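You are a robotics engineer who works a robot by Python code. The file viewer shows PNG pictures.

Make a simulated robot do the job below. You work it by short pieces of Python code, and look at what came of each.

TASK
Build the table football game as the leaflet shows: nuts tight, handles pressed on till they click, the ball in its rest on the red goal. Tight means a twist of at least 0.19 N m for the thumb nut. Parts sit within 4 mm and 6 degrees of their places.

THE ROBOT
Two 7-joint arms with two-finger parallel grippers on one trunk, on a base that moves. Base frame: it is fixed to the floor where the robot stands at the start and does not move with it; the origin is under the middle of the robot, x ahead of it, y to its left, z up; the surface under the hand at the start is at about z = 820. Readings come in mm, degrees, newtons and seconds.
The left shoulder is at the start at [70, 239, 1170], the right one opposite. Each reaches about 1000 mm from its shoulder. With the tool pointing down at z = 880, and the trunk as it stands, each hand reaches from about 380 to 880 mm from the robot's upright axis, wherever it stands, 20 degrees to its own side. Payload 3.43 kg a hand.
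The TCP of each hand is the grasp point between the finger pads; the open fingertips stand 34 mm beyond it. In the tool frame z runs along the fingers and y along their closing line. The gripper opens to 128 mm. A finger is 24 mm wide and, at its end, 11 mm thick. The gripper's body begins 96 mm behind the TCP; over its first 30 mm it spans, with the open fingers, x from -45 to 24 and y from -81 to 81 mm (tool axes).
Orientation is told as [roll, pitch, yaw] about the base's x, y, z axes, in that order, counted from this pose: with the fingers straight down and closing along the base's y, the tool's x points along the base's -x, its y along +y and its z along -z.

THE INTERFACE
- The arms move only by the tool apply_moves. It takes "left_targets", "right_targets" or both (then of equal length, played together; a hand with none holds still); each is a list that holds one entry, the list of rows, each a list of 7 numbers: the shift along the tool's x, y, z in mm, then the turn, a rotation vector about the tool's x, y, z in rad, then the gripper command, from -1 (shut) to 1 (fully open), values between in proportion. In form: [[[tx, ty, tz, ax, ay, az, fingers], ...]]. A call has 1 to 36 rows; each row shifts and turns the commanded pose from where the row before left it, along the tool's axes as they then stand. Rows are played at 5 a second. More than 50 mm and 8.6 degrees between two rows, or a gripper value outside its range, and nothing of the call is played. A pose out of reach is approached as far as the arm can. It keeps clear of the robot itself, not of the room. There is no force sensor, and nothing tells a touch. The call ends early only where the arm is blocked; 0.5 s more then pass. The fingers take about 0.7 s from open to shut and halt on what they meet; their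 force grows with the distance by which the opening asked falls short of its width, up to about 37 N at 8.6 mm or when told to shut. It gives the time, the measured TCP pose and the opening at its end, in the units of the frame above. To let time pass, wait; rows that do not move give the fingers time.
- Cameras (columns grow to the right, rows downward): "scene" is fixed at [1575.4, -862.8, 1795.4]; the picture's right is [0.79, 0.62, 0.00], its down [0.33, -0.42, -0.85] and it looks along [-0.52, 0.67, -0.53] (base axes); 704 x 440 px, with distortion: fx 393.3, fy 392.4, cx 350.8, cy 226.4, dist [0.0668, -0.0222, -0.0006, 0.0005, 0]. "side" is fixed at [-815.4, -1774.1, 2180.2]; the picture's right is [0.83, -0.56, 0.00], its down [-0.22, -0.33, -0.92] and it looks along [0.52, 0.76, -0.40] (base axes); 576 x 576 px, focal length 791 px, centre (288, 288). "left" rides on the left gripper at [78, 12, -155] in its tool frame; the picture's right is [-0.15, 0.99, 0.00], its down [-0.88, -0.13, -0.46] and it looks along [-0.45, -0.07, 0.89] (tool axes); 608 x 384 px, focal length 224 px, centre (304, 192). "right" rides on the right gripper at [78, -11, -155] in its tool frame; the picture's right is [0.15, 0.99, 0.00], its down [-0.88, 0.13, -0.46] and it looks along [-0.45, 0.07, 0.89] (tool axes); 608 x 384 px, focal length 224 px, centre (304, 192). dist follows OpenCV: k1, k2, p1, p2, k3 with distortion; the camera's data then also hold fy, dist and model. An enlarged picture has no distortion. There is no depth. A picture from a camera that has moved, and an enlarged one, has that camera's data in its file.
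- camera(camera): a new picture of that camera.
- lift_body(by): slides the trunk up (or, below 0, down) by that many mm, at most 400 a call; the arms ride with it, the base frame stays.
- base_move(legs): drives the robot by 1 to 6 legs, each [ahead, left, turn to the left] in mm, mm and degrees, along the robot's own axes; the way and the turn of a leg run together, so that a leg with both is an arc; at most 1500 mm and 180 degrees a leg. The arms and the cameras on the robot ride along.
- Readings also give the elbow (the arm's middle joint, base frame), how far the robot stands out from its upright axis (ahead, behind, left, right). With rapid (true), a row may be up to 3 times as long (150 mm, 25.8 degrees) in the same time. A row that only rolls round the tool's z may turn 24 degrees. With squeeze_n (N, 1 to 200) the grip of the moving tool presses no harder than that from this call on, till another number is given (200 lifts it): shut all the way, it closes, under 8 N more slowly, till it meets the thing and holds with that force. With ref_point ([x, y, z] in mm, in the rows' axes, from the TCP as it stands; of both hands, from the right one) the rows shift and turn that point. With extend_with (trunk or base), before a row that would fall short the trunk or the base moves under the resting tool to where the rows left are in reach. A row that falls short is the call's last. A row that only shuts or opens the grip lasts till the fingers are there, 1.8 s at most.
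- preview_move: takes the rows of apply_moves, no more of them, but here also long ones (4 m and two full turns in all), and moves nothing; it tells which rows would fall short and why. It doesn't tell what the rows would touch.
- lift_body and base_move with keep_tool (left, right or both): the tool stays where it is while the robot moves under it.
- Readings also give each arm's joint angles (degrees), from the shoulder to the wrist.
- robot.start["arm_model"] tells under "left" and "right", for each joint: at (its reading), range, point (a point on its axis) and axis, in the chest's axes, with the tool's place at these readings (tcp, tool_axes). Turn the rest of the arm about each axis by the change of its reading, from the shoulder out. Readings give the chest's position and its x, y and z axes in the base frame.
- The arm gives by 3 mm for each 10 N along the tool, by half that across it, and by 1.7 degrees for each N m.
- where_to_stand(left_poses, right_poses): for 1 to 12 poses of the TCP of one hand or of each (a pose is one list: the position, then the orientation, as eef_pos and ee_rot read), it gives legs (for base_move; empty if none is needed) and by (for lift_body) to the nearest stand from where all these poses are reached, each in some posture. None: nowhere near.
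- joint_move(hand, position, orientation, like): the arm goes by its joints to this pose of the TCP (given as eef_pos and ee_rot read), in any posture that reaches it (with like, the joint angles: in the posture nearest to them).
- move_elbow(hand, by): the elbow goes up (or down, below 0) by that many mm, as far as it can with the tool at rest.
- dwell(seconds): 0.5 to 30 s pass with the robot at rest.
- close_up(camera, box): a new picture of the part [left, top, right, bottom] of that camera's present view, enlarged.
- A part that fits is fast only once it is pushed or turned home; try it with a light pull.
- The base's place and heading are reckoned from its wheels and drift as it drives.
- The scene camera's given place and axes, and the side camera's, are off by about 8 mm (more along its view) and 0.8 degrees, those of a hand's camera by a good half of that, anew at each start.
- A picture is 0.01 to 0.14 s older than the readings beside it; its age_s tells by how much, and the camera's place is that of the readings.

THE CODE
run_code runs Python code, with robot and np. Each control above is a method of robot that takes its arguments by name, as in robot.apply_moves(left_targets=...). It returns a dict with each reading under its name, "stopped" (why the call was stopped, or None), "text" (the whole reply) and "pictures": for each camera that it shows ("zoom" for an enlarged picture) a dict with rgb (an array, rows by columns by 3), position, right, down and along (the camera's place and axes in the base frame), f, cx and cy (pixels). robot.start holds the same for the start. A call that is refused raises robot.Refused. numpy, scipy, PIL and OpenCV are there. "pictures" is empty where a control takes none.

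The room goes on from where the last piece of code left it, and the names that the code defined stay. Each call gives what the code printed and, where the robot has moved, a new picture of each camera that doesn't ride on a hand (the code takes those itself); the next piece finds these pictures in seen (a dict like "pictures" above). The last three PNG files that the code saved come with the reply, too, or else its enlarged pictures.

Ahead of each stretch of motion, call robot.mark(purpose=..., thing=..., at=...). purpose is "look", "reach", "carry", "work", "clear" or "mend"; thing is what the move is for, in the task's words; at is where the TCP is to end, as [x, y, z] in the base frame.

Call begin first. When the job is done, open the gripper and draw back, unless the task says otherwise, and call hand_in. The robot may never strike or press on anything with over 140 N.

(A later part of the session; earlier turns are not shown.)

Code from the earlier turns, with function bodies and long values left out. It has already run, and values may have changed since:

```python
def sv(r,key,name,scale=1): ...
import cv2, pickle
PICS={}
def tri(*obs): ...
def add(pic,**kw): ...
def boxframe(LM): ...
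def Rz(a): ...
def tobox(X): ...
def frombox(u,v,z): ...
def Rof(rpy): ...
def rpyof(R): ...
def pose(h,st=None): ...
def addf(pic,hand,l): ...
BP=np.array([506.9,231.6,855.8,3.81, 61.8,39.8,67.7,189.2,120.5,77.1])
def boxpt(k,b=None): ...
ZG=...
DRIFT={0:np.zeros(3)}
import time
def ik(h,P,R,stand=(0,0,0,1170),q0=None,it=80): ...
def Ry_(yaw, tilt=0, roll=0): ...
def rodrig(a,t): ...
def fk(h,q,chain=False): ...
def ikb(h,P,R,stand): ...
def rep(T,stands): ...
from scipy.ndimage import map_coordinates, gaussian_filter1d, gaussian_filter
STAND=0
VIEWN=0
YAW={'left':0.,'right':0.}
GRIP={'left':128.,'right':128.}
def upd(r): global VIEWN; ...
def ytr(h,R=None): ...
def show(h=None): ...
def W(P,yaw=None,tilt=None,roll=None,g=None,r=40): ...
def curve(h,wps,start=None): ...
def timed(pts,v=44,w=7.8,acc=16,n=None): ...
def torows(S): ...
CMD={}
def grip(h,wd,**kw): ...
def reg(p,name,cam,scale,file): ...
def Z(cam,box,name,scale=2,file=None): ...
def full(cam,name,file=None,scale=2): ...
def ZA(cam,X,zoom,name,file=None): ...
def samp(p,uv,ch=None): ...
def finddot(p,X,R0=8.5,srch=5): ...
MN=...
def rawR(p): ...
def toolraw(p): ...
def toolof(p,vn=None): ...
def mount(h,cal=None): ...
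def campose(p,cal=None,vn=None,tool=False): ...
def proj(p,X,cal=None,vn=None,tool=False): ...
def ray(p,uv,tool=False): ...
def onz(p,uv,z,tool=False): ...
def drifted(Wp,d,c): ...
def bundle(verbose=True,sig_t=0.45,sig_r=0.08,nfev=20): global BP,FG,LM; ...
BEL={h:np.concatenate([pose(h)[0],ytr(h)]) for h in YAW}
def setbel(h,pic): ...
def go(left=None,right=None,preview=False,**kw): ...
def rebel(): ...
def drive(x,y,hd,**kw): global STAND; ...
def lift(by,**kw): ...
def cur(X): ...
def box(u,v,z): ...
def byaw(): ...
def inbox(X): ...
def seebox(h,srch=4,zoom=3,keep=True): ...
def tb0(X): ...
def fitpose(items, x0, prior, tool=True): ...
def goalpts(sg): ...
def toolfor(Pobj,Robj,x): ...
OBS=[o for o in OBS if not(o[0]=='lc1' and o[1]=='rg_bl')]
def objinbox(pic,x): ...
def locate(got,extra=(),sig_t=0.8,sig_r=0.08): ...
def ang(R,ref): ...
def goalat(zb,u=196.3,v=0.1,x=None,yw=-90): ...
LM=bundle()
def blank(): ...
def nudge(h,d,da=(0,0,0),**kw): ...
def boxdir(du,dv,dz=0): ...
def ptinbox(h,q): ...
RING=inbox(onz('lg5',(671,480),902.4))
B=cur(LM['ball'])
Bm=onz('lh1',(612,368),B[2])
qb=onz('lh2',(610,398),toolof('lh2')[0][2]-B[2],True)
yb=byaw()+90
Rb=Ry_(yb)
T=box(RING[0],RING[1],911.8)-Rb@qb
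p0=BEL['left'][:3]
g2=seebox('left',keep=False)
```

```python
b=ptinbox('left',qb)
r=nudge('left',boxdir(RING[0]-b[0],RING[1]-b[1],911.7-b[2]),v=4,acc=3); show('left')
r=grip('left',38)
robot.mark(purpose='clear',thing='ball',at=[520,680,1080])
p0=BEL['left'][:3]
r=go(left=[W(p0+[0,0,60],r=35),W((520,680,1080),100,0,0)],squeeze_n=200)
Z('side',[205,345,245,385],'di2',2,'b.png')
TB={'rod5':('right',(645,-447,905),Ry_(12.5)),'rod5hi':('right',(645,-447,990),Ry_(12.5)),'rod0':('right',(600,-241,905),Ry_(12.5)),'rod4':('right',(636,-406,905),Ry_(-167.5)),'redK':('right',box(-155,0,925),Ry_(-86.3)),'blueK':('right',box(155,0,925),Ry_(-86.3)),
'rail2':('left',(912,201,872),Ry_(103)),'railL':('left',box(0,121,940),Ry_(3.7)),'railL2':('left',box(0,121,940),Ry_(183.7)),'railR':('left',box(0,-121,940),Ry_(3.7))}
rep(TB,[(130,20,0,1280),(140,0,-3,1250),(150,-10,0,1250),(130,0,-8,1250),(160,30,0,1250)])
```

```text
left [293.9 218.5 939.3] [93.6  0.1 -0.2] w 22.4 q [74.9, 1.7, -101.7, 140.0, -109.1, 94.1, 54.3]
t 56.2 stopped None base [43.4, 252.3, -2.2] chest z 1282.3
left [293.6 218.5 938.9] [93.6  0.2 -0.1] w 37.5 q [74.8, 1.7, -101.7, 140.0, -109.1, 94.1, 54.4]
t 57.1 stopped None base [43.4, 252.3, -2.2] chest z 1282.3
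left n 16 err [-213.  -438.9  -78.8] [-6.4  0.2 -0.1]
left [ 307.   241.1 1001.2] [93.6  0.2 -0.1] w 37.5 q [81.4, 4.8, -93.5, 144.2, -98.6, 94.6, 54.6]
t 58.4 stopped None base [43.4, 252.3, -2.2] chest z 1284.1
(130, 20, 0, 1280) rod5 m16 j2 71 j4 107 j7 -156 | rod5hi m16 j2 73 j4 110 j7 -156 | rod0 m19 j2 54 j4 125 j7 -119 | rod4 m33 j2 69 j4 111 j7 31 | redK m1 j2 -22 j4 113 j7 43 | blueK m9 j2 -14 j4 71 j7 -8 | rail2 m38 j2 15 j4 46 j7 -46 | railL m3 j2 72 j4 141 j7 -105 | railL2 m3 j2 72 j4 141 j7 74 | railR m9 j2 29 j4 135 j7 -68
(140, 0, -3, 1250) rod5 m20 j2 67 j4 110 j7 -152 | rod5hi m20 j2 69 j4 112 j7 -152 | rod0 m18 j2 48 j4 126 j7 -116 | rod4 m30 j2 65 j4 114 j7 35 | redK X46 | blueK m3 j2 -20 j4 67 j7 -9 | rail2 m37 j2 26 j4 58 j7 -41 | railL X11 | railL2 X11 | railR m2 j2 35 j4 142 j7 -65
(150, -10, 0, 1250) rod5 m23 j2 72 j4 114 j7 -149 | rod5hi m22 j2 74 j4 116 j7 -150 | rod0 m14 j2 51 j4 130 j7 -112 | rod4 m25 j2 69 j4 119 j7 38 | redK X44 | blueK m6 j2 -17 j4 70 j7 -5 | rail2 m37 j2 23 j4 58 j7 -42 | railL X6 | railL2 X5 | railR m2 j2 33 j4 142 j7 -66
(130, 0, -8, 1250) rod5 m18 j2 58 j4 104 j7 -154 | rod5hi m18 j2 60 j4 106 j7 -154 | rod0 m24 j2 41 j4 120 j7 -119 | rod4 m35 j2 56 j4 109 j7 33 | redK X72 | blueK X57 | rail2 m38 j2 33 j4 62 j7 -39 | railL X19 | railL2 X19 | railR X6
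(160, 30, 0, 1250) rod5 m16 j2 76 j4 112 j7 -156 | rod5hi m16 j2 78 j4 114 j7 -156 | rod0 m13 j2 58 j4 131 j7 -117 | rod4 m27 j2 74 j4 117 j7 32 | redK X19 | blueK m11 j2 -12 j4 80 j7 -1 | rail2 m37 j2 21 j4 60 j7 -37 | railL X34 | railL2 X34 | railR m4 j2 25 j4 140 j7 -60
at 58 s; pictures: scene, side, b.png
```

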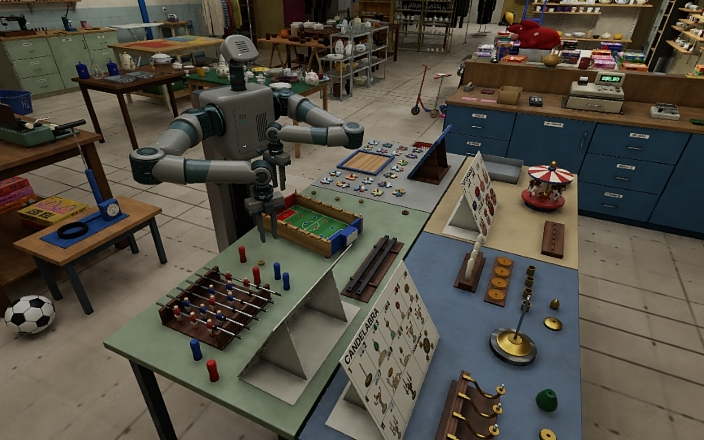

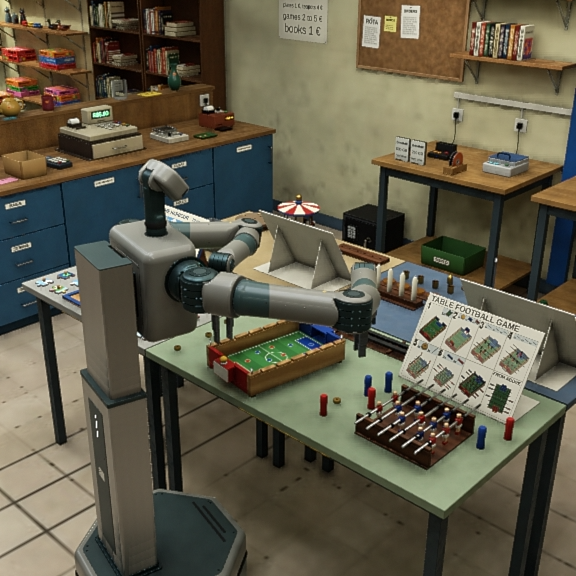

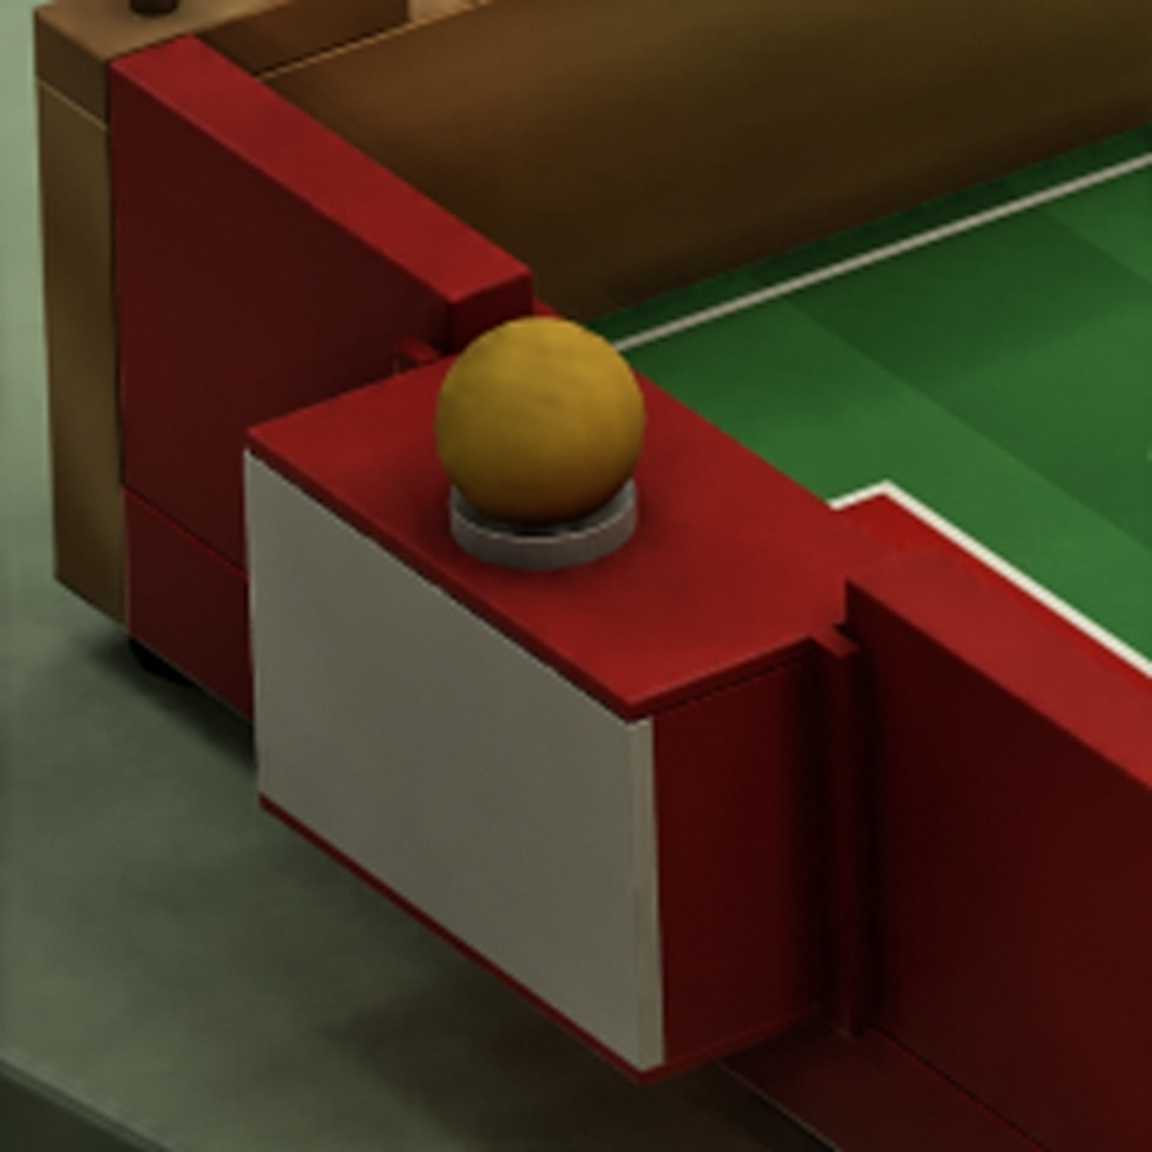

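```python
print(r['text'][:400])
def go(left=None,right=None,v=44,w=7.8,acc=16,preview=False,hold=0,quiet=False,check=True,**kw):
    C={h:curve(h,wp,np.concatenate([BEL[h],[GRIP[h]]])) for h,wp in(('left',left),('right',right)) if wp}
    n=max(len(timed(c,v,w,acc))-1 for c in C.values())
    S={h:timed(c,v,w,acc,n) for h,c in C.items()}
    S={h:np.vstack([s]+[s[-1:]]*hold) for h,s in S.items()}; n+=hold
    rows={h:torows(s) for h,s in S.items()}
    if preview or (check and n>6):
        k=int(np.ceil(n/36)); rr={h+'_targets':[torows(np.vstack([s[:-1:k],s[-1:]]))] for h,s in S.items()}
        r=robot.preview_move(**rr)
        if preview: print(n,'rows:',r['text']); return r
        if 'every row is in reach' not in r['text']: raise RuntimeError('not moved: '+r['text'])
    k=int(np.ceil(n/36)); edges=np.linspace(0,n,k+1).round().astype(int)
    for a,b in zip(edges[:-1],edges[1:]):
        r=robot.apply_moves(**{h+'_targets':[rw[a:b]] for h,rw in rows.items()},**kw)
        for h in S: YAW[h]=S[h][b,3]; GRIP[h]=S[h][b,6]; CMD[h]=S[h][b].copy(); BEL[h]=S[h][b,:6].copy()
        upd(r)
        if r['stopped'] or any(np.linalg.norm(pose(h)[0]-S[h][b,:3])>20 for h in S):
            rebel(); print(r['text']); raise RuntimeError('stopped or short: %s'%r['stopped'])
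    if not quiet:
        for h in S: print(h,'n',n,'err',pose(h)[0]-S[h][-1,:3],ytr(h)-S[h][-1,3:6]); show(h)
    return r
rebel()
def score(T,stand):
    ms=[]
    for k,(h,P,R) in T.items():
        q,n,mg=ikb(h,P,R,stand); ms.append(mg if n<1.5 else -n/5)
    return np.array(ms)
TB={'rod5':('right',(645,-447,950),Ry_(12.5)),'redK':('right',box(-155,0,950),Ry_(-86.3)),'blueK':('right',box(155,0,950),Ry_(-86.3)),'rail2':('left',(912,201,872),Ry_(103)),'railL':('left',box(0,121,960),Ry_(3.7))}
for st in [(100,60,0,1280),(110,50,4,1280),(120,60,3,1300),(130,70,3,1330),(80,40,6,1280),(100,30,8,1280),(140,60,4,1330)]: print(st,score(TB,st).round())
```

```text
time_s: 58.4
left_eef_pos: [307.0, 241.1, 1001.2]
left_ee_rot: [-0.1, -0.2, 93.6]
left_grip_width: 37.5
left_joint angles: [81.4, 4.8, -93.5, 144.2, -98.6, 94.6, 54.6]
left_elbow: [541.4, 482.9, 1217.6]
left hand out of reach, approached as far as the arm can: row 4 (row 4: joint 4 at its end (1 is at the shoulder); short by 41.0 mm and 1.0 degrees)
right_eef_pos: [607.5, -92.7, 1016.3]
right_ee_r
(100, 60, 0, 1280) [ 8.  7. 14. 19.  5.]
(110, 50, 4, 1280) [10.  8. 18. -0.  7.]
(120, 60, 3, 1300) [ 9.  8. 19. 22.  5.]
(130, 70, 3, 1330) [ 8.  9. 20. 22.  5.]
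(80, 40, 6, 1280) [ 10.  11.  19. -30.  13.]
(100, 30, 8, 1280) [ 13.  10.  21. -25.  12.]
(140, 60, 4, 1330) [11.  7. 20. 25.  4.]
at 58 s; pictures: none, as the robot has not moved
```

```python
robot.mark(purpose='reach',thing='red rod with three men',at=[645,-447,905])
r=drive(112,55,2.5)
g2=seebox('left',14)
full('right','rj','a.png')
```

```text
left [ 385.5   71.  1002.4] [98.7  0.2  0. ] w 37.5 q [81.4, 4.6, -93.5, 144.2, -98.5, 94.7, 54.7]
right [ 714.3 -234.4 1014.5] [-15.5  -0.    0.4] w 34.6 q [91.5, 55.4, -96.8, 108.0, -91.0, 84.0, -108.4]
t 60.5 stopped None base [121.6, 58.3, 3.5] chest z 1285.1
left dots [('RK', (0.1, 4.5)), ('RD_L', (0.3, 4.6)), ('RD_R', (0.3, 4.3)), ('B3_R', (0.3, 4.2)), ('R3_C', (0.5, 4.4)), ('R3_R', (0.4, 4.2)), ('BD_L', (0.7, 4.6)), ('BD_R', (0.6, 4.3)), ('BK', (1.0, 4.4))]
at 60 s; pictures: scene, side, a.png
```

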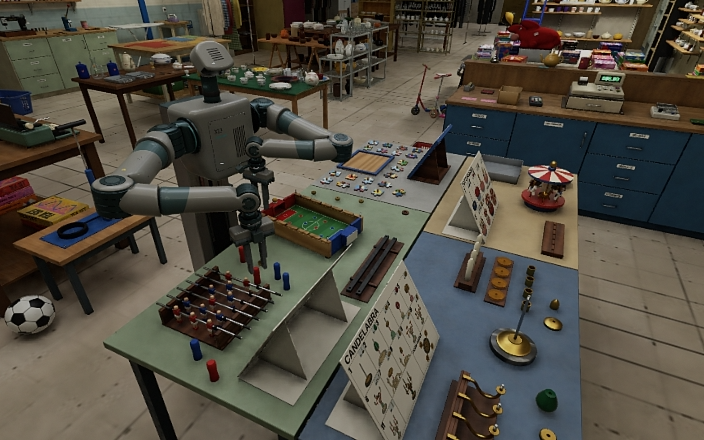

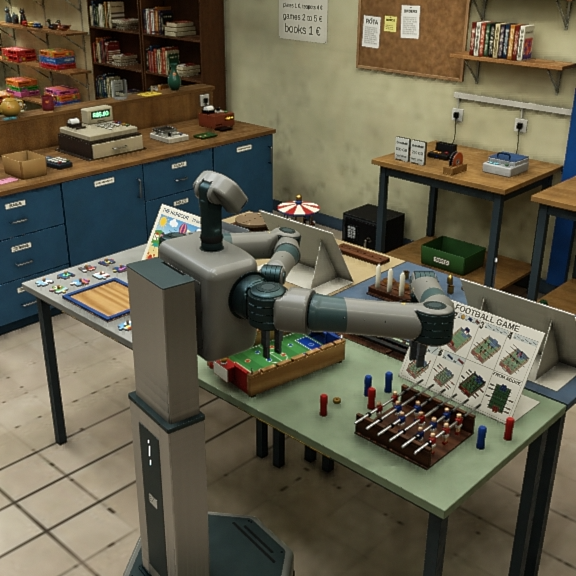

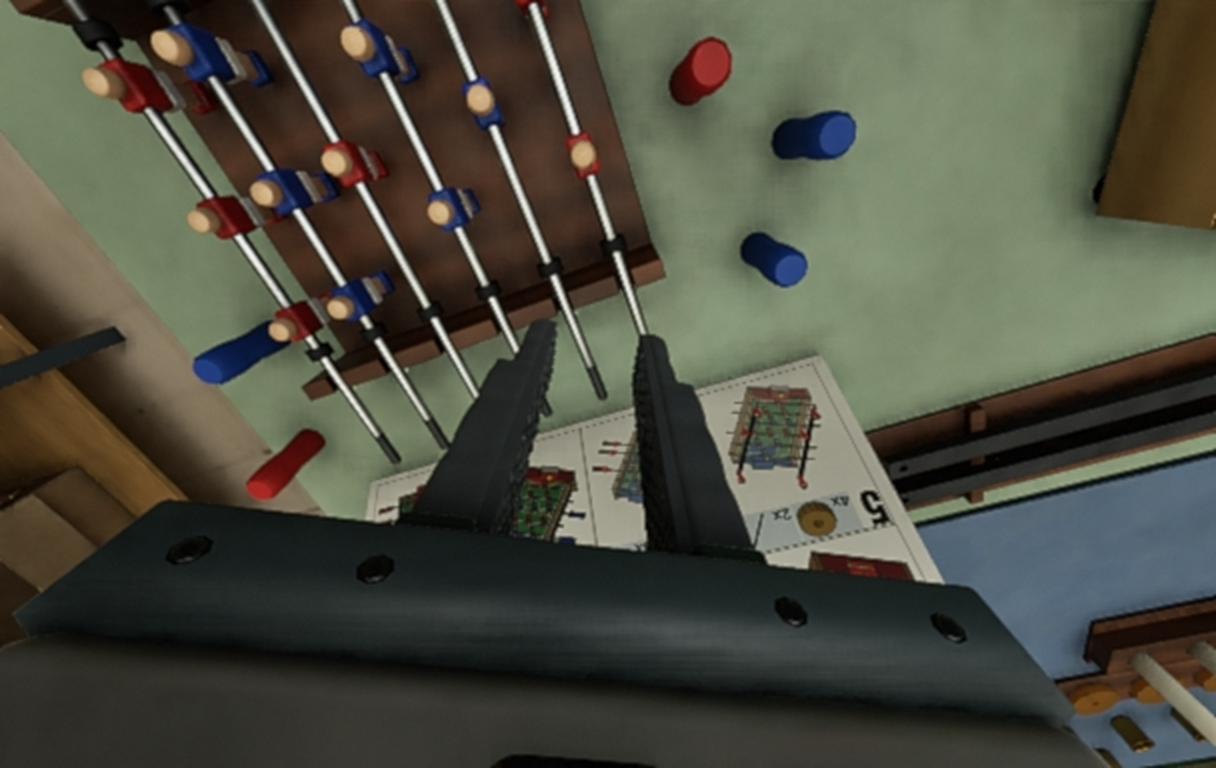

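```python
Z('right',[30,0,260,145],'rj1',2,'a.png')
Z('right',[240,0,450,150],'rj2',2,'b.png')
Z('right',[350,175,470,280],'rj3',2,'c.png')
```

```text
at 60 s; pictures: a.png, b.png, c.png
```

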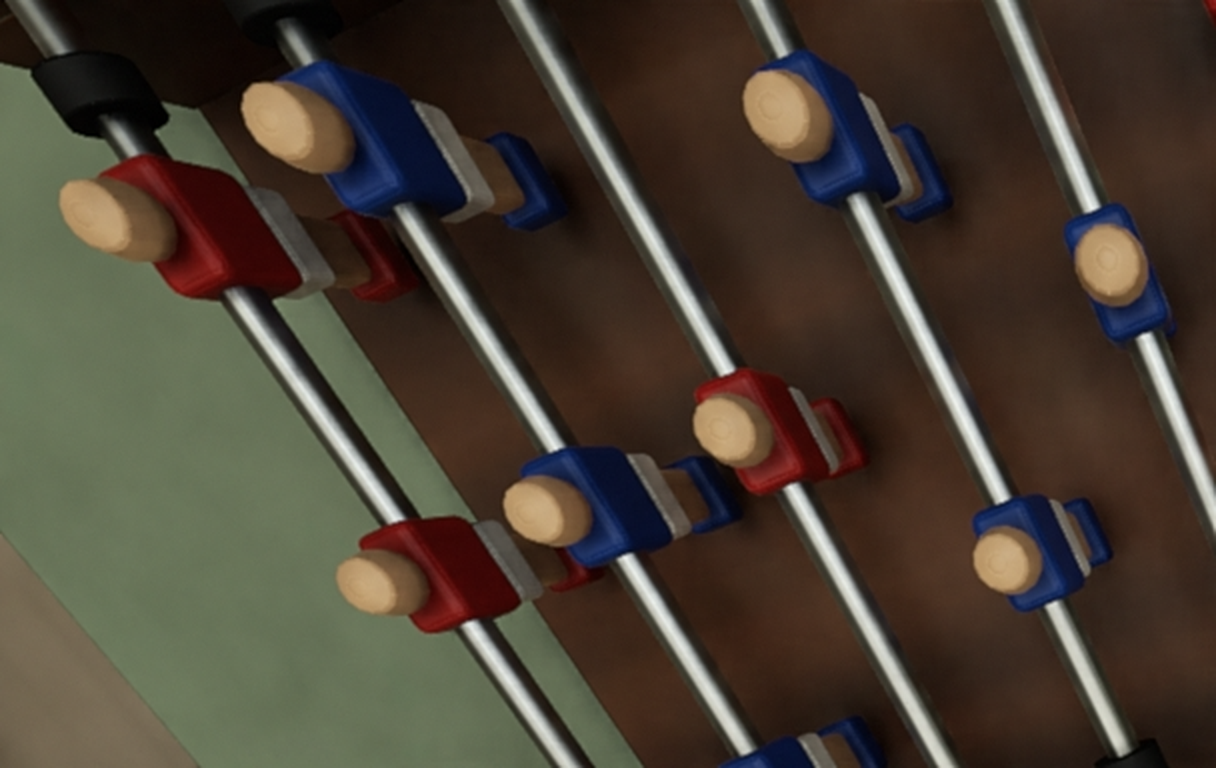

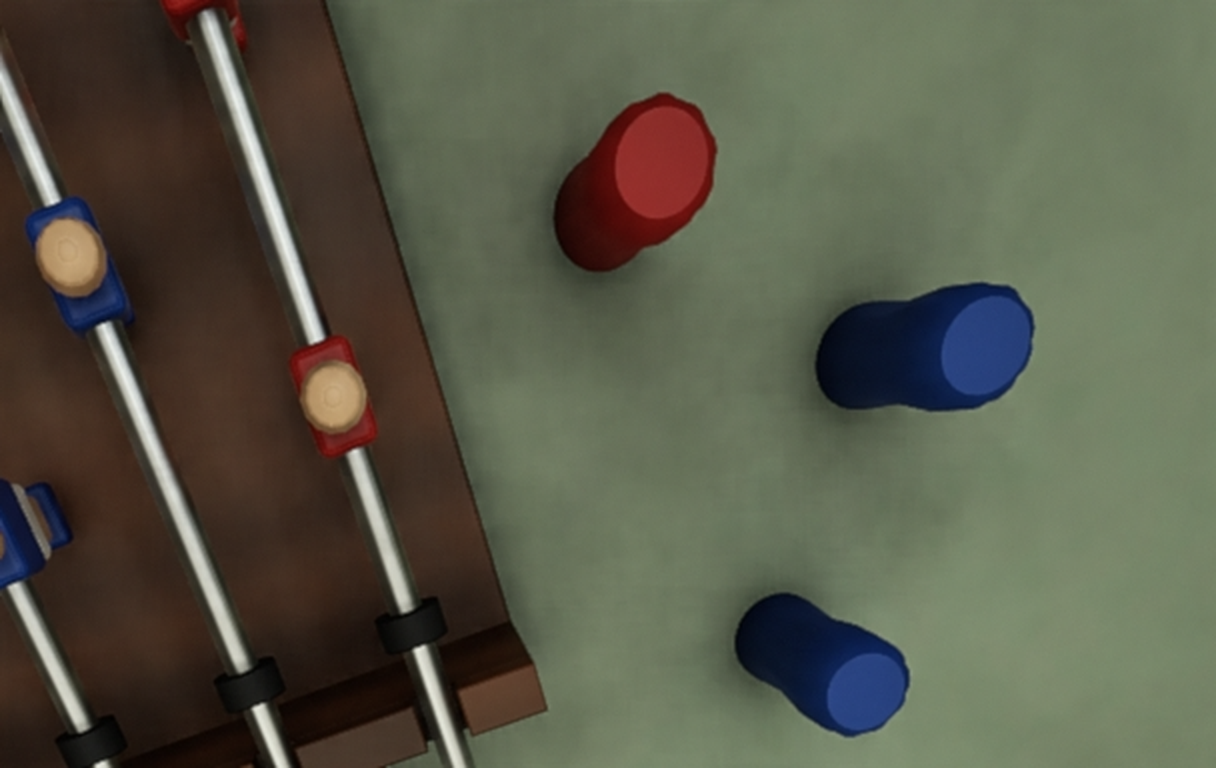

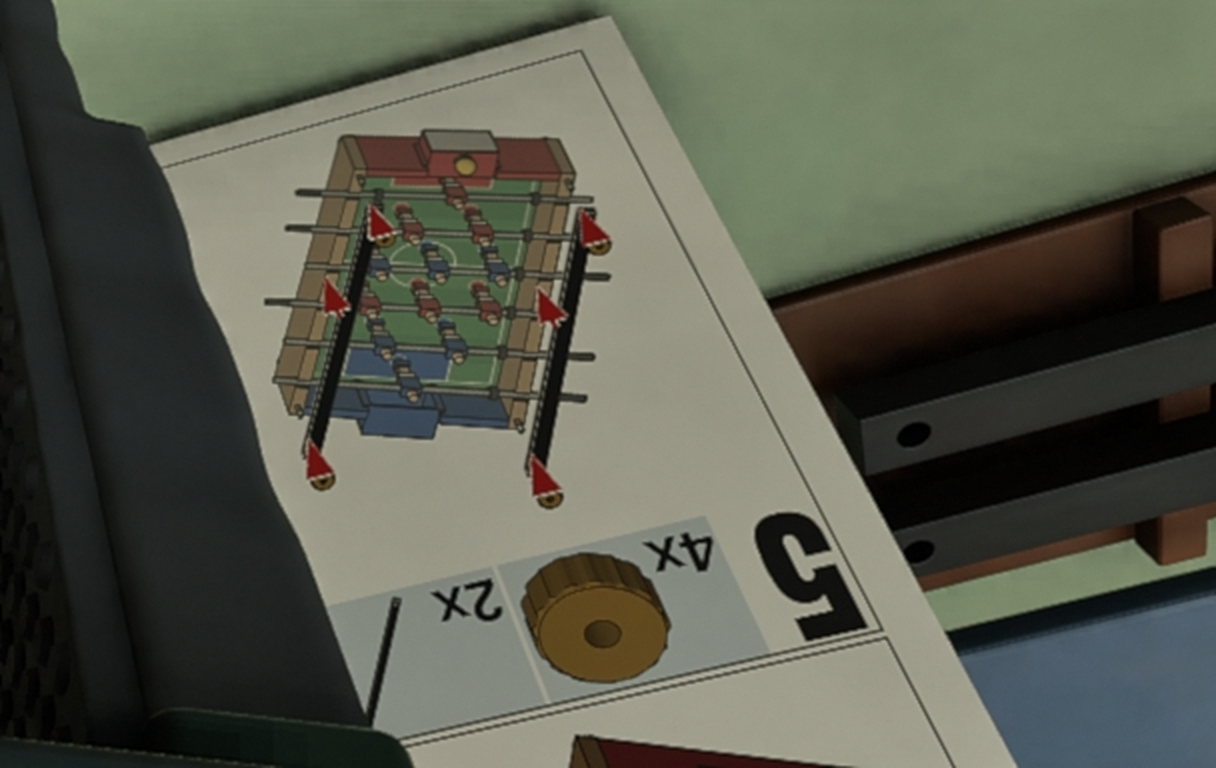

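```python
add('rj2',hR2=(662,162),hB1=(985,346),hB2=(865,692))
add('rj3',h1b=(914,434),h2b=(918,551)); add('s4',h1a=(825,92),h2a=(911,117),h1b=(431,645),h2b=(533,681)); add('lc1',h2a=(421,509))
add('rj',hB3=(207,369),hR3=(259,487))
ZG.append(['h1a','h1b','h2a','h2b'])
OBS=[o for o in OBS if not(o[0]=='d1' and o[1]=='rg_bl')]
t=time.time(); LM=bundle(); print(time.time()-t)
for k in ['hR1','hR2','hR3','hB1','hB2','hB3','h1a','h1b','h2a','h2b','e0','e5']: print(k,LM[k])
def cylobs(p,A,d,r,ss,tool=False,srch=2.5,win=4,rs=0.0):
    if isinstance(p,str): p=PICS[p]
    C,R=campose(p,tool=tool); out=[]; t=np.arange(-r-srch-1.5-rs,r+srch+1.5+rs,0.05)
    for s in ss:
        X=A+d*s; n=np.cross(d,X-C); n/=np.linalg.norm(n)
        if (X-C)@R[:,2]<20: continue
        G=X+t[None,:,None]*n+np.linspace(-win,win,9)[:,None,None]*d
        pr=samp(p,proj(p,G,tool=tool))
        if np.isnan(pr).any(): continue
        pr=np.log(pr.mean(0)+12); g=np.linalg.norm(gaussian_filter1d(pr,2.5,axis=0,order=1),axis=1)
        best=None
        for rr in np.arange(r-rs,r+rs+1e-6,0.05):
            cs=np.arange(-srch,srch,0.025); sc=np.sqrt(np.interp(cs-rr,t,g)*np.interp(cs+rr,t,g)); k=sc.argmax()
            if best is None or sc[k]>best[0]: best=(sc[k],cs[k],rr)
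        out.append((s,best[1],best[2],best[0],X+best[1]*n))
    return out
for i in (0,3,5):
    A=LM['e%d'%i]; d=Rz(np.radians(12.5))@[1,0,0]
    for pn in ['ra3','r2','rj1','rj2','s5','s6','d2']:
        Ac=drifted(A,DRIFT[PICS[pn]['stand']],BP[:3]) if PICS[pn]['cam'] in MN else A
        o=cylobs(pn,Ac,d,3.7,[12,45,85,125,175,205,225,280,300],rs=0.7)
        if o: print(i,pn,[(s,round(c,2),round(rr,2)) for s,c,rr,q,_ in o])
```

```text
left [2.08 2.86 7.96 0.27 0.24 0.48] sd [0.24 0.35 0.66 0.07 0.06 0.05]
right [ 6.25 -2.28  6.8   0.05 -0.25 -0.05] sd [0.21 0.33 0.64 0.06 0.05 0.05]
scene [  3.08  -1.04 -13.5    0.01   0.6   -0.91] sd [1.79 1.14 1.27 0.03 0.06 0.04]
side [ 1.18 -0.51  3.75 -0.63 -0.03 -0.42] sd [3.   2.47 3.12 0.05 0.06 0.09]
box [511.53 234.76 847.82   3.68  62.08  40.02  68.04 190.04 121.12  78.01] sd [0.44 0.35 0.69 0.06] fg [11.71  1.05 33.85] rms 0.4983662028376154 fing [ 0.31 -1.97  2.15 -2.48 -2.37  0.04 -1.96  1.33 -0.86  0.39 -0.06 -1.11  0.83  0.12  2.21  1.39 -0.03 -2.45 -0.26 -0.23 -0.3   1.64 -0.93  0.46
  0.62  0.75  0.54  0.14 -0.58 -0.11  0.63  0.21]
drift {0: array([0., 0., 0.]), 1: array([-2.56, -3.38, -0.08]), 2: array([-1.91, -0.23, -0.15])}
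{('left', 0): array([ 0.55,  0.16, -0.25, -0.03, -0.06,  0.03]), ('left', 5): array([ 0.25,  0.11, -0.09,  0.04, -0.02,  0.02]), ('left', 6): array([ 0.35,  0.23, -0.04,  0.01, -0.02, -0.01]), ('left', 13): array([ 0.63, -0.58, -0.02, -0.04, -0.02, -0.  ]), ('left', 28): array([ 0.22, -0.47, -0.3 , -0.07,  0.01, -0.04]), ('right', 0): array([-0.23,  0.29,  0.24, -0.01, -0.04,  0.02]), ('right', 1): array([-0.53, -0.47, -0.74, -0.01,  0.01,  0.05]), ('right', 5): array([-0.66,  0.06,  0.55, -0.02,  0.01, -0.01]), ('right', 6): array([-0.69,  0.1 ,  0.19,  0.05,  0.04,  0.02]), ('right', 28): array([-0.22,  0.47,  0.64, -0.04,  0.01, -0.  ])}
15.432138204574585
hR1 [ 459.7  -108.82  889.52]
hR2 [ 607.41 -161.97  889.5 ]
hR3 [ 837.22 -516.15  889.34]
hB1 [647.33 -95.7  889.45]
hB2 [ 717.2  -116.16  889.47]
hB3 [ 736.28 -501.89  889.39]
h1a [830.82 379.74 847.75]
h1b [916.62   8.99 847.76]
h2a [868.06 386.83 847.79]
h2b [954.37  16.47 847.71]
e0 [ 450.83 -274.42  881.68]
e5 [ 496.46 -479.7   881.75]
0 ra3 [(12, np.float64(0.3), np.float64(3.7)), (45, np.float64(-2.4), np.float64(4.25))]
0 r2 [(12, np.float64(0.9), np.float64(3.1)), (45, np.float64(0.05), np.float64(3.0)), (85, np.float64(0.07), np.float64(3.0)), (125, np.float64(0.3), np.float64(3.0)), (175, np.float64(-0.2), np.float64(3.0)), (205, np.float64(1.05), np.float64(3.0)), (225, np.float64(-1.0), np.float64(3.0)), (280, np.float64(-0.0), np.float64(3.85)), (300, np.float64(-0.1), np.float64(3.7))]
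0 rj2 [(175, np.float64(0.7), np.float64(3.0)), (205, np.float64(2.15), np.float64(4.2)), (225, np.float64(0.85), np.float64(3.05))]
0 s5 [(12, np.float64(0.25), np.float64(3.8)), (45, np.float64(0.05), np.float64(4.05)), (85, np.float64(-0.15), np.float64(3.55)), (125, np.float64(0.25), np.float64(3.9)), (175, np.float64(0.1), np.float64(3.85)), (205, np.float64(-0.4), np.float64(3.55)), (225, np.float64(-0.3), np.float64(3.55)), (280, np.float64(-0.15), np.float64(3.75)), (300, np.float64(-0.35), np.float64(3.6))]
0 s6 [(205, np.float64(-0.25), np.float64(3.4)), (225, np.float64(-0.1), np.float64(3.45)), (280, np.float64(0.15), np.float64(3.8)), (300, np.float64(-0.1), np.float64(3.6))]
0 d2 [(12, np.float64(-0.15), np.float64(4.05)), (45, np.float64(2.47), np.float64(3.0)), (85, np.float64(-0.2), np.float64(3.45)), (125, np.float64(-1.6), np.float64(3.0)), (175, np.float64(-0.55), np.float64(3.4)), (205, np.float64(-1.8), np.float64(3.1)), (225, np.float64(-0.2), np.float64(4.1)), (280, np.float64(1.32), np.float64(3.0)), (300, np.float64(0.35), np.float64(4.0))]
3 ra3 [(12, np.float64(0.45), np.float64(3.8)), (45, np.float64(-0.95), np.float64(3.0))]
3 r2 [(12, np.float64(0.65), np.float64(3.15)), (45, np.float64(-0.95), np.float64(3.0)), (85, np.float64(-0.35), np.float64(3.0)), (125, np.float64(-0.75), np.float64(3.25)), (175, np.float64(1.95), np.float64(3.25)), (205, np.float64(-0.4), np.float64(4.3)), (225, np.float64(-1.3), np.float64(3.0)), (280, np.float64(0.55), np.float64(3.0)), (300, np.float64(-0.3), np.float64(3.8))]
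3 rj1 [(85, np.float64(-1.25), np.float64(3.0)), (125, np.float64(-1.35), np.float64(3.0)), (175, np.float64(-1.45), np.float64(3.0)), (205, np.float64(-1.4), np.float64(3.1))]
3 s5 [(125, np.float64(-0.2), np.float64(3.6))]
3 s6 [(12, np.float64(0.6), np.float64(3.7)), (45, np.float64(0.5), np.float64(4.0)), (85, np.float64(0.45), np.float64(4.1)), (125, np.float64(-0.0), np.float64(3.55)), (175, np.float64(-0.15), np.float64(3.3)), (205, np.float64(-0.05), np.float64(3.55)), (225, np.float64(-0.05), np.float64(3.8)), (280, np.float64(0.2), np.float64(3.85)), (300, np.float64(-0.0), np.float64(3.95))]
3 d2 [(12, np.float64(-0.2), np.float64(4.0)), (45, np.float64(2.47), np.float64(3.05)), (85, np.float64(-0.45), np.float64(3.75)), (125, np.float64(-0.45), np.float64(3.65))]
5 ra3 [(12, np.float64(0.35), np.float64(3.8))]
5 r2 [(12, np.float64(0.4), np.float64(3.1)), (45, np.float64(0.2), np.float64(3.1)), (85, np.float64(-2.15), np.float64(3.0)), (125, np.float64(0.1), np.float64(3.05)), (175, np.float64(-1.35), np.float64(3.65)), (205, np.float64(1.95), np.float64(4.0)), (225, np.float64(0.55), np.float64(3.4)), (280, np.float64(1.4), np.float64(3.0)), (300, np.float64(0.2), np.float64(3.05))]
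5 rj1 [(85, np.float64(-1.7), np.float64(3.0)), (125, np.float64(0.2), np.float64(3.05)), (175, np.float64(0.1), np.float64(3.15))]
5 s6 [(12, np.float64(0.4), np.float64(3.7)), (45, np.float64(1.35), np.float64(3.0)), (85, np.float64(2.47), np.float64(4.05)), (125, np.float64(0.65), np.float64(4.4)), (175, np.float64(-0.35), np.float64(3.4)), (205, np.float64(-0.5), np.float64(3.45)), (225, np.float64(2.45), np.float64(3.85)), (280, np.float64(-0.15), np.float64(3.85)), (300, np.float64(-0.2), np.float64(3.95))]
5 d2 [(12, np.float64(-0.45), np.float64(4.05))]
at 60 s; pictures: none, as the robot has not moved
```

```python
setbel('left',g2[0][0]); setbel('right','rj')
RDIR=12.5; RODZ=882.0
def rodpt(i,s,z=RODZ):
    X=LM['e%d'%i]+Rz(np.radians(RDIR))@[s,0,0]; X[2]=z; return cur(X)
T=rodpt(5,188,RODZ+24); print(T)
robot.mark(purpose='reach',thing='red rod with three men',at=T.tolist())
r=go(left=[W((560,130,1040),r=120),W((700,570,1080),103,0,0,g=30)],right=[W(T+[0,0,85],RDIR+DRIFT[STAND][2],0,0,g=28,r=50),W(T+[0,0,26])])
Z('right',[170,0,438,270],'rk1',2,'a.png')
ZA('right',rodpt(5,150,890),3.5,'rk2','b.png')
```

```text
[ 676.28 -439.69  906.  ]
left n 18 err [-1.   1.5 -1.5] [ 0.3 -0.  -0.1]
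left [ 699.   571.5 1078.5] [103.3  -0.   -0.1] w 30.3 q [89.1, 63.3, -84.0, 91.6, -90.4, 94.9, -52.1]
t 65.4 stopped None base [121.5, 58.4, 3.5] chest z 1286.8
right n 18 err [-1.28 -0.01  0.3 ] [-0.35 -0.    0.1 ]
right [ 675.  -439.7  932.3] [12.  -0.   0.1] w 28.3 q [82.6, 74.3, -98.7, 99.5, -94.7, 74.6, -162.6]
t 65.4 stopped None base [121.5, 58.4, 3.5] chest z 1286.8
at 65 s; pictures: scene, side, a.png, b.png
```

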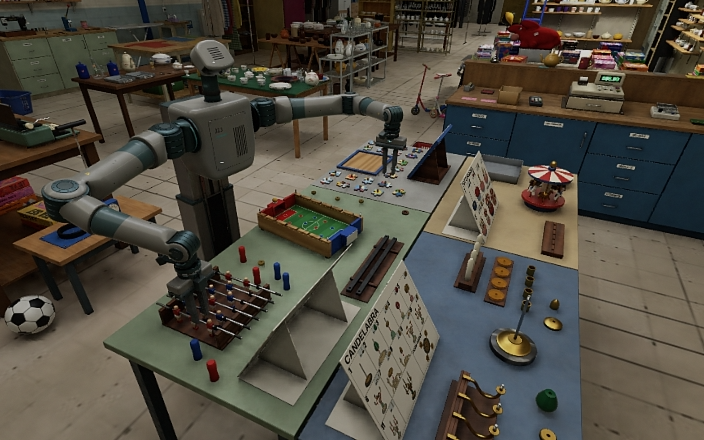

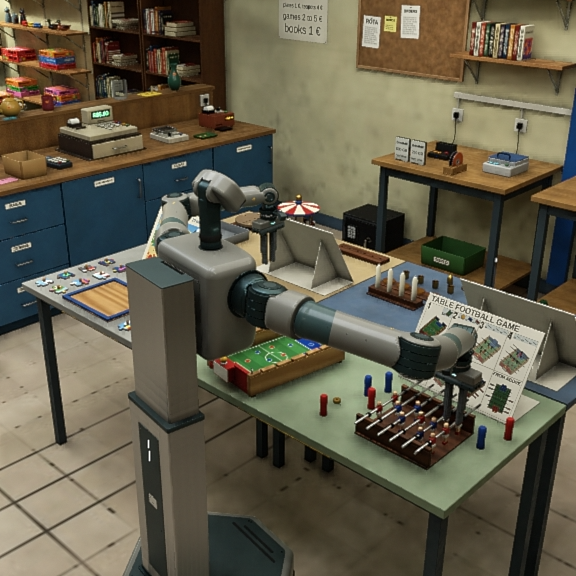

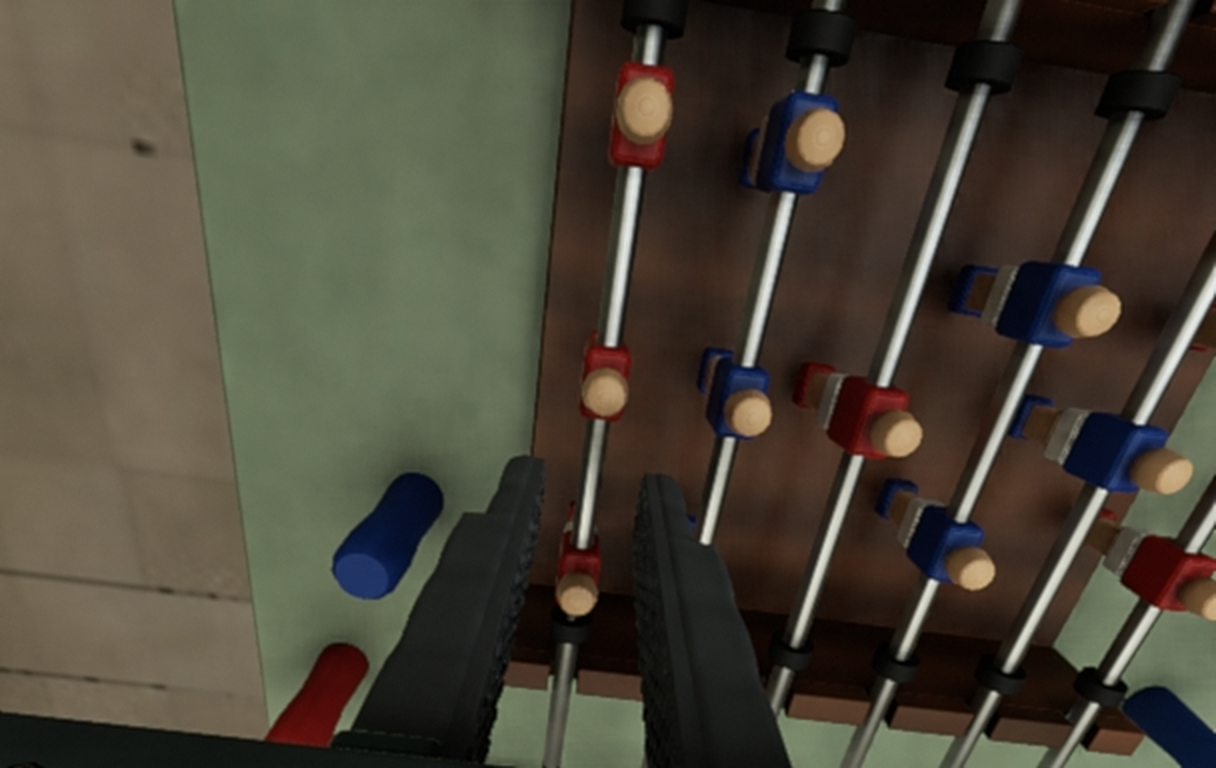

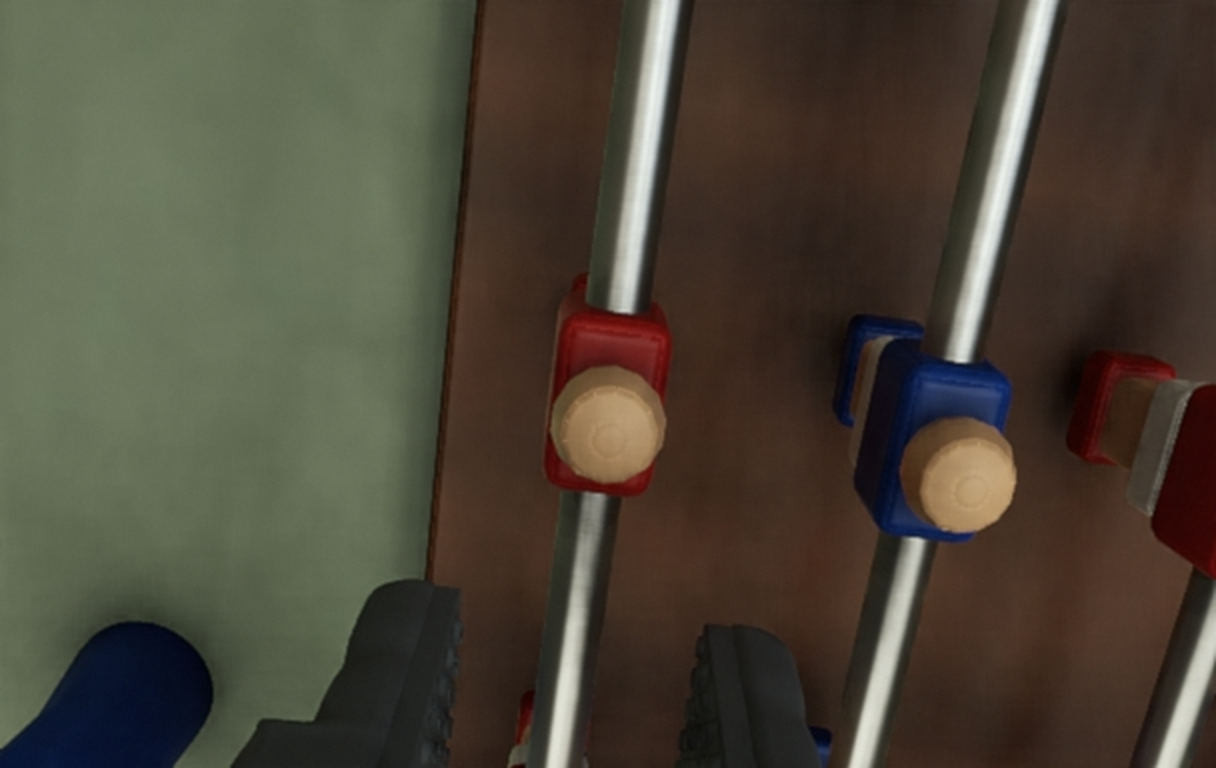

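```python
def cylobs(p,A,d,r,ss,tool=False,srch=2.5,win=3):
    if isinstance(p,str): p=PICS[p]
    C,R=campose(p,tool=tool); out=[]; t=np.arange(-r-srch-2.5,r+srch+2.5,0.05)
    for s in ss:
        X=A+d*s; n=np.cross(d,X-C); n/=np.linalg.norm(n)
        if (X-C)@R[:,2]<20: continue
        G=X+t[None,:,None]*n+np.linspace(-win,win,9)[:,None,None]*d
        pr=samp(p,proj(p,G,tool=tool))
        if np.isnan(pr).any(): continue
        l=np.log(pr.mean(0)+10); ft=np.stack([l[:,0]-l[:,1],l[:,2]-l[:,1],0.22*l.mean(1)],1)
        g=np.linalg.norm(gaussian_filter1d(ft,3,axis=0,order=1),axis=1)
        best=None
        for rr in np.arange(r-0.3,r+0.301,0.05):
            cs=np.arange(-srch,srch,0.025); sc=np.sqrt(np.interp(cs-rr,t,g)*np.interp(cs+rr,t,g)); k=sc.argmax()
            if best is None or sc[k]>best[0]: best=(sc[k],cs[k],rr)
        out.append((s,float(best[1]),float(best[2]),float(best[0]),X+best[1]*n))
    return out
def findhead(p,X,tool=False,rad=13):
    if isinstance(p,str): p=PICS[p]
    C,R=campose(p,tool=tool); z=(X-C)/np.linalg.norm(X-C); a=np.cross(z,R[:,1]); a/=np.linalg.norm(a); b=np.cross(z,a)
    g=np.arange(-rad,rad+.01,.2); gx,gy=np.meshgrid(g,g); G=X+gx[...,None]*a+gy[...,None]*b
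    im=samp(p,proj(p,G,tool=tool))
    if np.isnan(im).any(): return None
    Rr,Gg,Bb=im[...,0],im[...,1],im[...,2]; m=(Rr>85)&(Gg/Rr>0.6)&(Gg/Rr<0.9)&(Bb/Rr<0.72)&(Bb/Rr>0.3)
    m=cv2.morphologyEx(m.astype('u1'),cv2.MORPH_OPEN,np.ones((7,7),'u1')); n,lab,stt,cen=cv2.connectedComponentsWithStats(m)
    if n<2: return None
    k=1+stt[1:,4].argmax(); area=stt[k,4]*0.04
    if not 110<area<200: return None
    c=cen[k]*.2-rad; return proj(p,X+c[0]*a+c[1]*b,tool=tool),area
def rodpics(h,A,d,ss,tool=False,zoom=3.5):
    names=[]; P,R=pose(h)
    for j,s in enumerate(ss):
        X=A+d*s; n='%s_r%d_%d'%(h,VIEWN,j); ZA(h,P+R@X if tool else X,zoom,n); names.append(n)
    return names
def fitrod(names,A,d,ss,tool=False,srch=2.5,verbose=True):
    up=np.array([0,0,1.]); side=np.cross(up,d); side/=np.linalg.norm(side); pts=[]
    for n in names:
        C,_=campose(PICS[n],tool=tool)
        for s,c,rr,q,X in cylobs(n,A,d,4.0,ss,tool,srch):
            nn=np.cross(d,X-C); nn/=np.linalg.norm(nn); pts.append((s,(X-A)@nn/(side@nn),rr,q))
    pts=np.array(pts); best=None
    for i in range(len(pts)):
        for j in range(i):
            if abs(pts[i,0]-pts[j,0])<25: continue
            k=(pts[i,1]-pts[j,1])/(pts[i,0]-pts[j,0]); inl=np.abs(pts[:,1]-pts[i,1]-k*(pts[:,0]-pts[i,0]))<0.2
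            if best is None or inl.sum()>best.sum(): best=inl
    k,c=np.polyfit(pts[best,0],pts[best,1],1)
    if verbose: print('rod fit: n %d/%d span %.0f..%.0f off %.2f turn %.2f deg r %.2f rms %.2f'%(best.sum(),len(pts),pts[best,0].min(),pts[best,0].max(),c,np.degrees(k),pts[best,2].mean(),np.std(pts[best,1]-k*pts[best,0]-c)))
    d2=d+k*side; return A+c*side,d2/np.linalg.norm(d2),pts,best
def free_s(men,lo,hi):
    return [s for s in np.arange(lo,hi,5.) if all(abs(s-m)>19 for m in men) and abs(abs(s)-92)>9 and abs(abs(s)-113)>10]
A=rodpt(5,154); d=Rz(np.radians(RDIR+DRIFT[STAND][2]))@[1,0,0]
nm=rodpics('right',A,d,[-50,10,90])
A2,d2,pts,inl=fitrod(nm,A,d,free_s([-68,0,68],-90,190)); print(pts.round(2)[:,:3].T)
for m in (-68,0,68):
    for n in nm:
        f=findhead(n,A2+d2*m+[0,0,17.5])
        if f: X=onz(n,f[0],RODZ+17.5); print(m,n,f,(X-A2)@d2,np.cross(d2,X-A2)[2])
print(tri(('rk2',(608,424)),('rj1',(381,581))),tri(('rk2',(958,475)),('rj1',(548,511))))
```

```text
rod fit: n 25/27 span -45..165 off -0.42 turn 0.08 deg r 3.83 rms 0.10
[[-45.   -40.   -35.   -30.   -25.   -20.   -30.   -25.   -20.    20.    25.    30.    35.    40.    45.    35.    40.    45.   125.   130.   135.
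  140.   145.   150.   155.   160.   165.  ]
 [ -0.55  -0.5   -0.4   -0.5   -0.6   -0.6   -0.5   -0.55  -0.6   -0.25  -0.25  -0.3   -0.2   -0.2   -2.    -0.2   -0.2   -2.05  -0.25  -0.25  -0.25
   -0.25  -0.25  -0.25  -0.25  -0.3   -0.3 ]
 [  3.7    3.7    3.75   3.7    3.7    3.7    3.7    3.7    3.7    3.9    3.9    3.95   4.05   4.1    3.85   4.     4.1    3.85   3.8    3.8    3.8
    3.8    3.8    3.8    3.9    3.85   3.8 ]]
0 right_r29_1 (array([622.29, 330.85]), np.float64(135.52)) -1.1053321232722575 0.6865308448580596
(array([ 642.27, -446.88,  897.61]), [0.03, 0.03]) (array([ 633.66, -405.82,  897.2 ]), [0.12, 0.12])
at 65 s; pictures: 227_zoom.png, 228_zoom.png, 229_zoom.png
```

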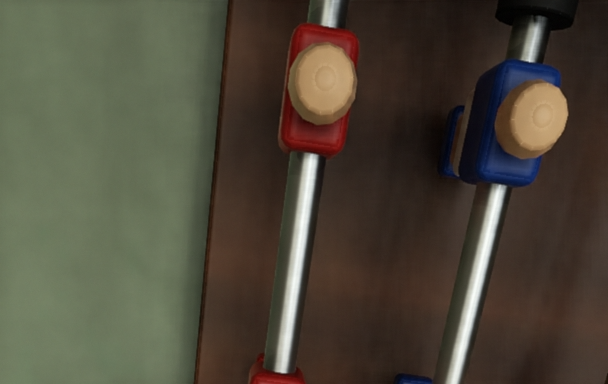

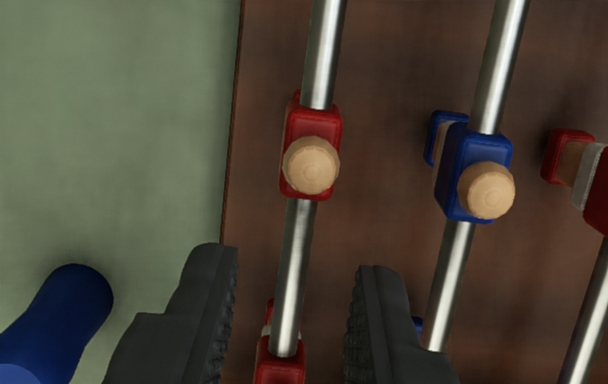

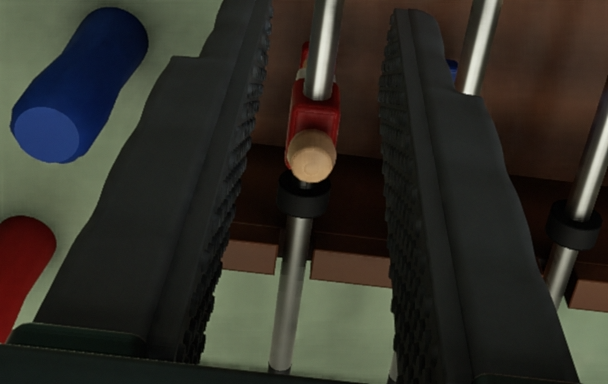

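```python
setbel('right',nm[0])
yw=np.degrees(np.arctan2(d2[1],d2[0])); T=A2+d2*(34-1)+[0,0,24]
r=go(right=[W(T,yw,0,0)],v=14,acc=8)
r=grip('right',0)
def heads(nm,A,d,men,up,tool):
    out=[]
    for m in men:
        for n in nm:
            f=findhead(n,A+d*m+up*15.5,tool,rad=11)
            if f:
                X=onz(n,f[0],(A+d*m+up*15.5)[2],tool); out.append((m,round(float((X-A)@d-m),2),round(float(np.cross(d,X-A)@up),2),round(float(f[1]))))
    return out
def inhand(men,sg,sgrip,zt):
    d=np.array([-sg,0,0.]); A=np.array([sg*sgrip,0,zt])
    ss=[s for s in free_s(men,-190,190) if -112<(A+d*s)[0]<112]
    nm=rodpics('right',A,d,[(80-A[0])/d[0],(15-A[0])/d[0],(-65-A[0])/d[0]],tool=True)
    A2,d2,pts,inl=fitrod(nm,A,d,ss,tool=True,srch=1.6)
    hs=heads(nm,A2,d2,men,np.array([0,0,-1.]),True); print('heads',hs)
    return A2,d2,hs,nm
HA,Hd,hs,nm=inhand([-68,0,68],1,33,pose('right')[0][2]-RODZ); print(HA,Hd)
```

```text
right n 4 err [-0.39  0.67  2.6 ] [ 0.08  0.1  -0.3 ]
right [ 675.  -439.6  908.6] [12.5  0.1 -0.3] w 28.3 q [80.0, 73.4, -99.4, 98.5, -96.3, 71.6, -162.7]
t 66.6 stopped None base [121.5, 58.4, 3.5] chest z 1286.8
right [ 675.3 -439.4  907.4] [12.5 -0.1 -0.5] w 6.9 q [79.9, 73.4, -99.4, 98.5, -96.4, 71.5, -162.6]
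t 67.2 stopped None base [121.5, 58.4, 3.5] chest z 1286.9
rod fit: n 9/18 span -45..140 off 0.49 turn 0.18 deg r 3.84 rms 0.08
heads [(0, -0.7, 0.94, 137)]
[33.   -0.49 25.4 ] [-1. -0.  0.]
at 67 s; pictures: scene, side, 233_zoom.png, 234_zoom.png, 235_zoom.png
```

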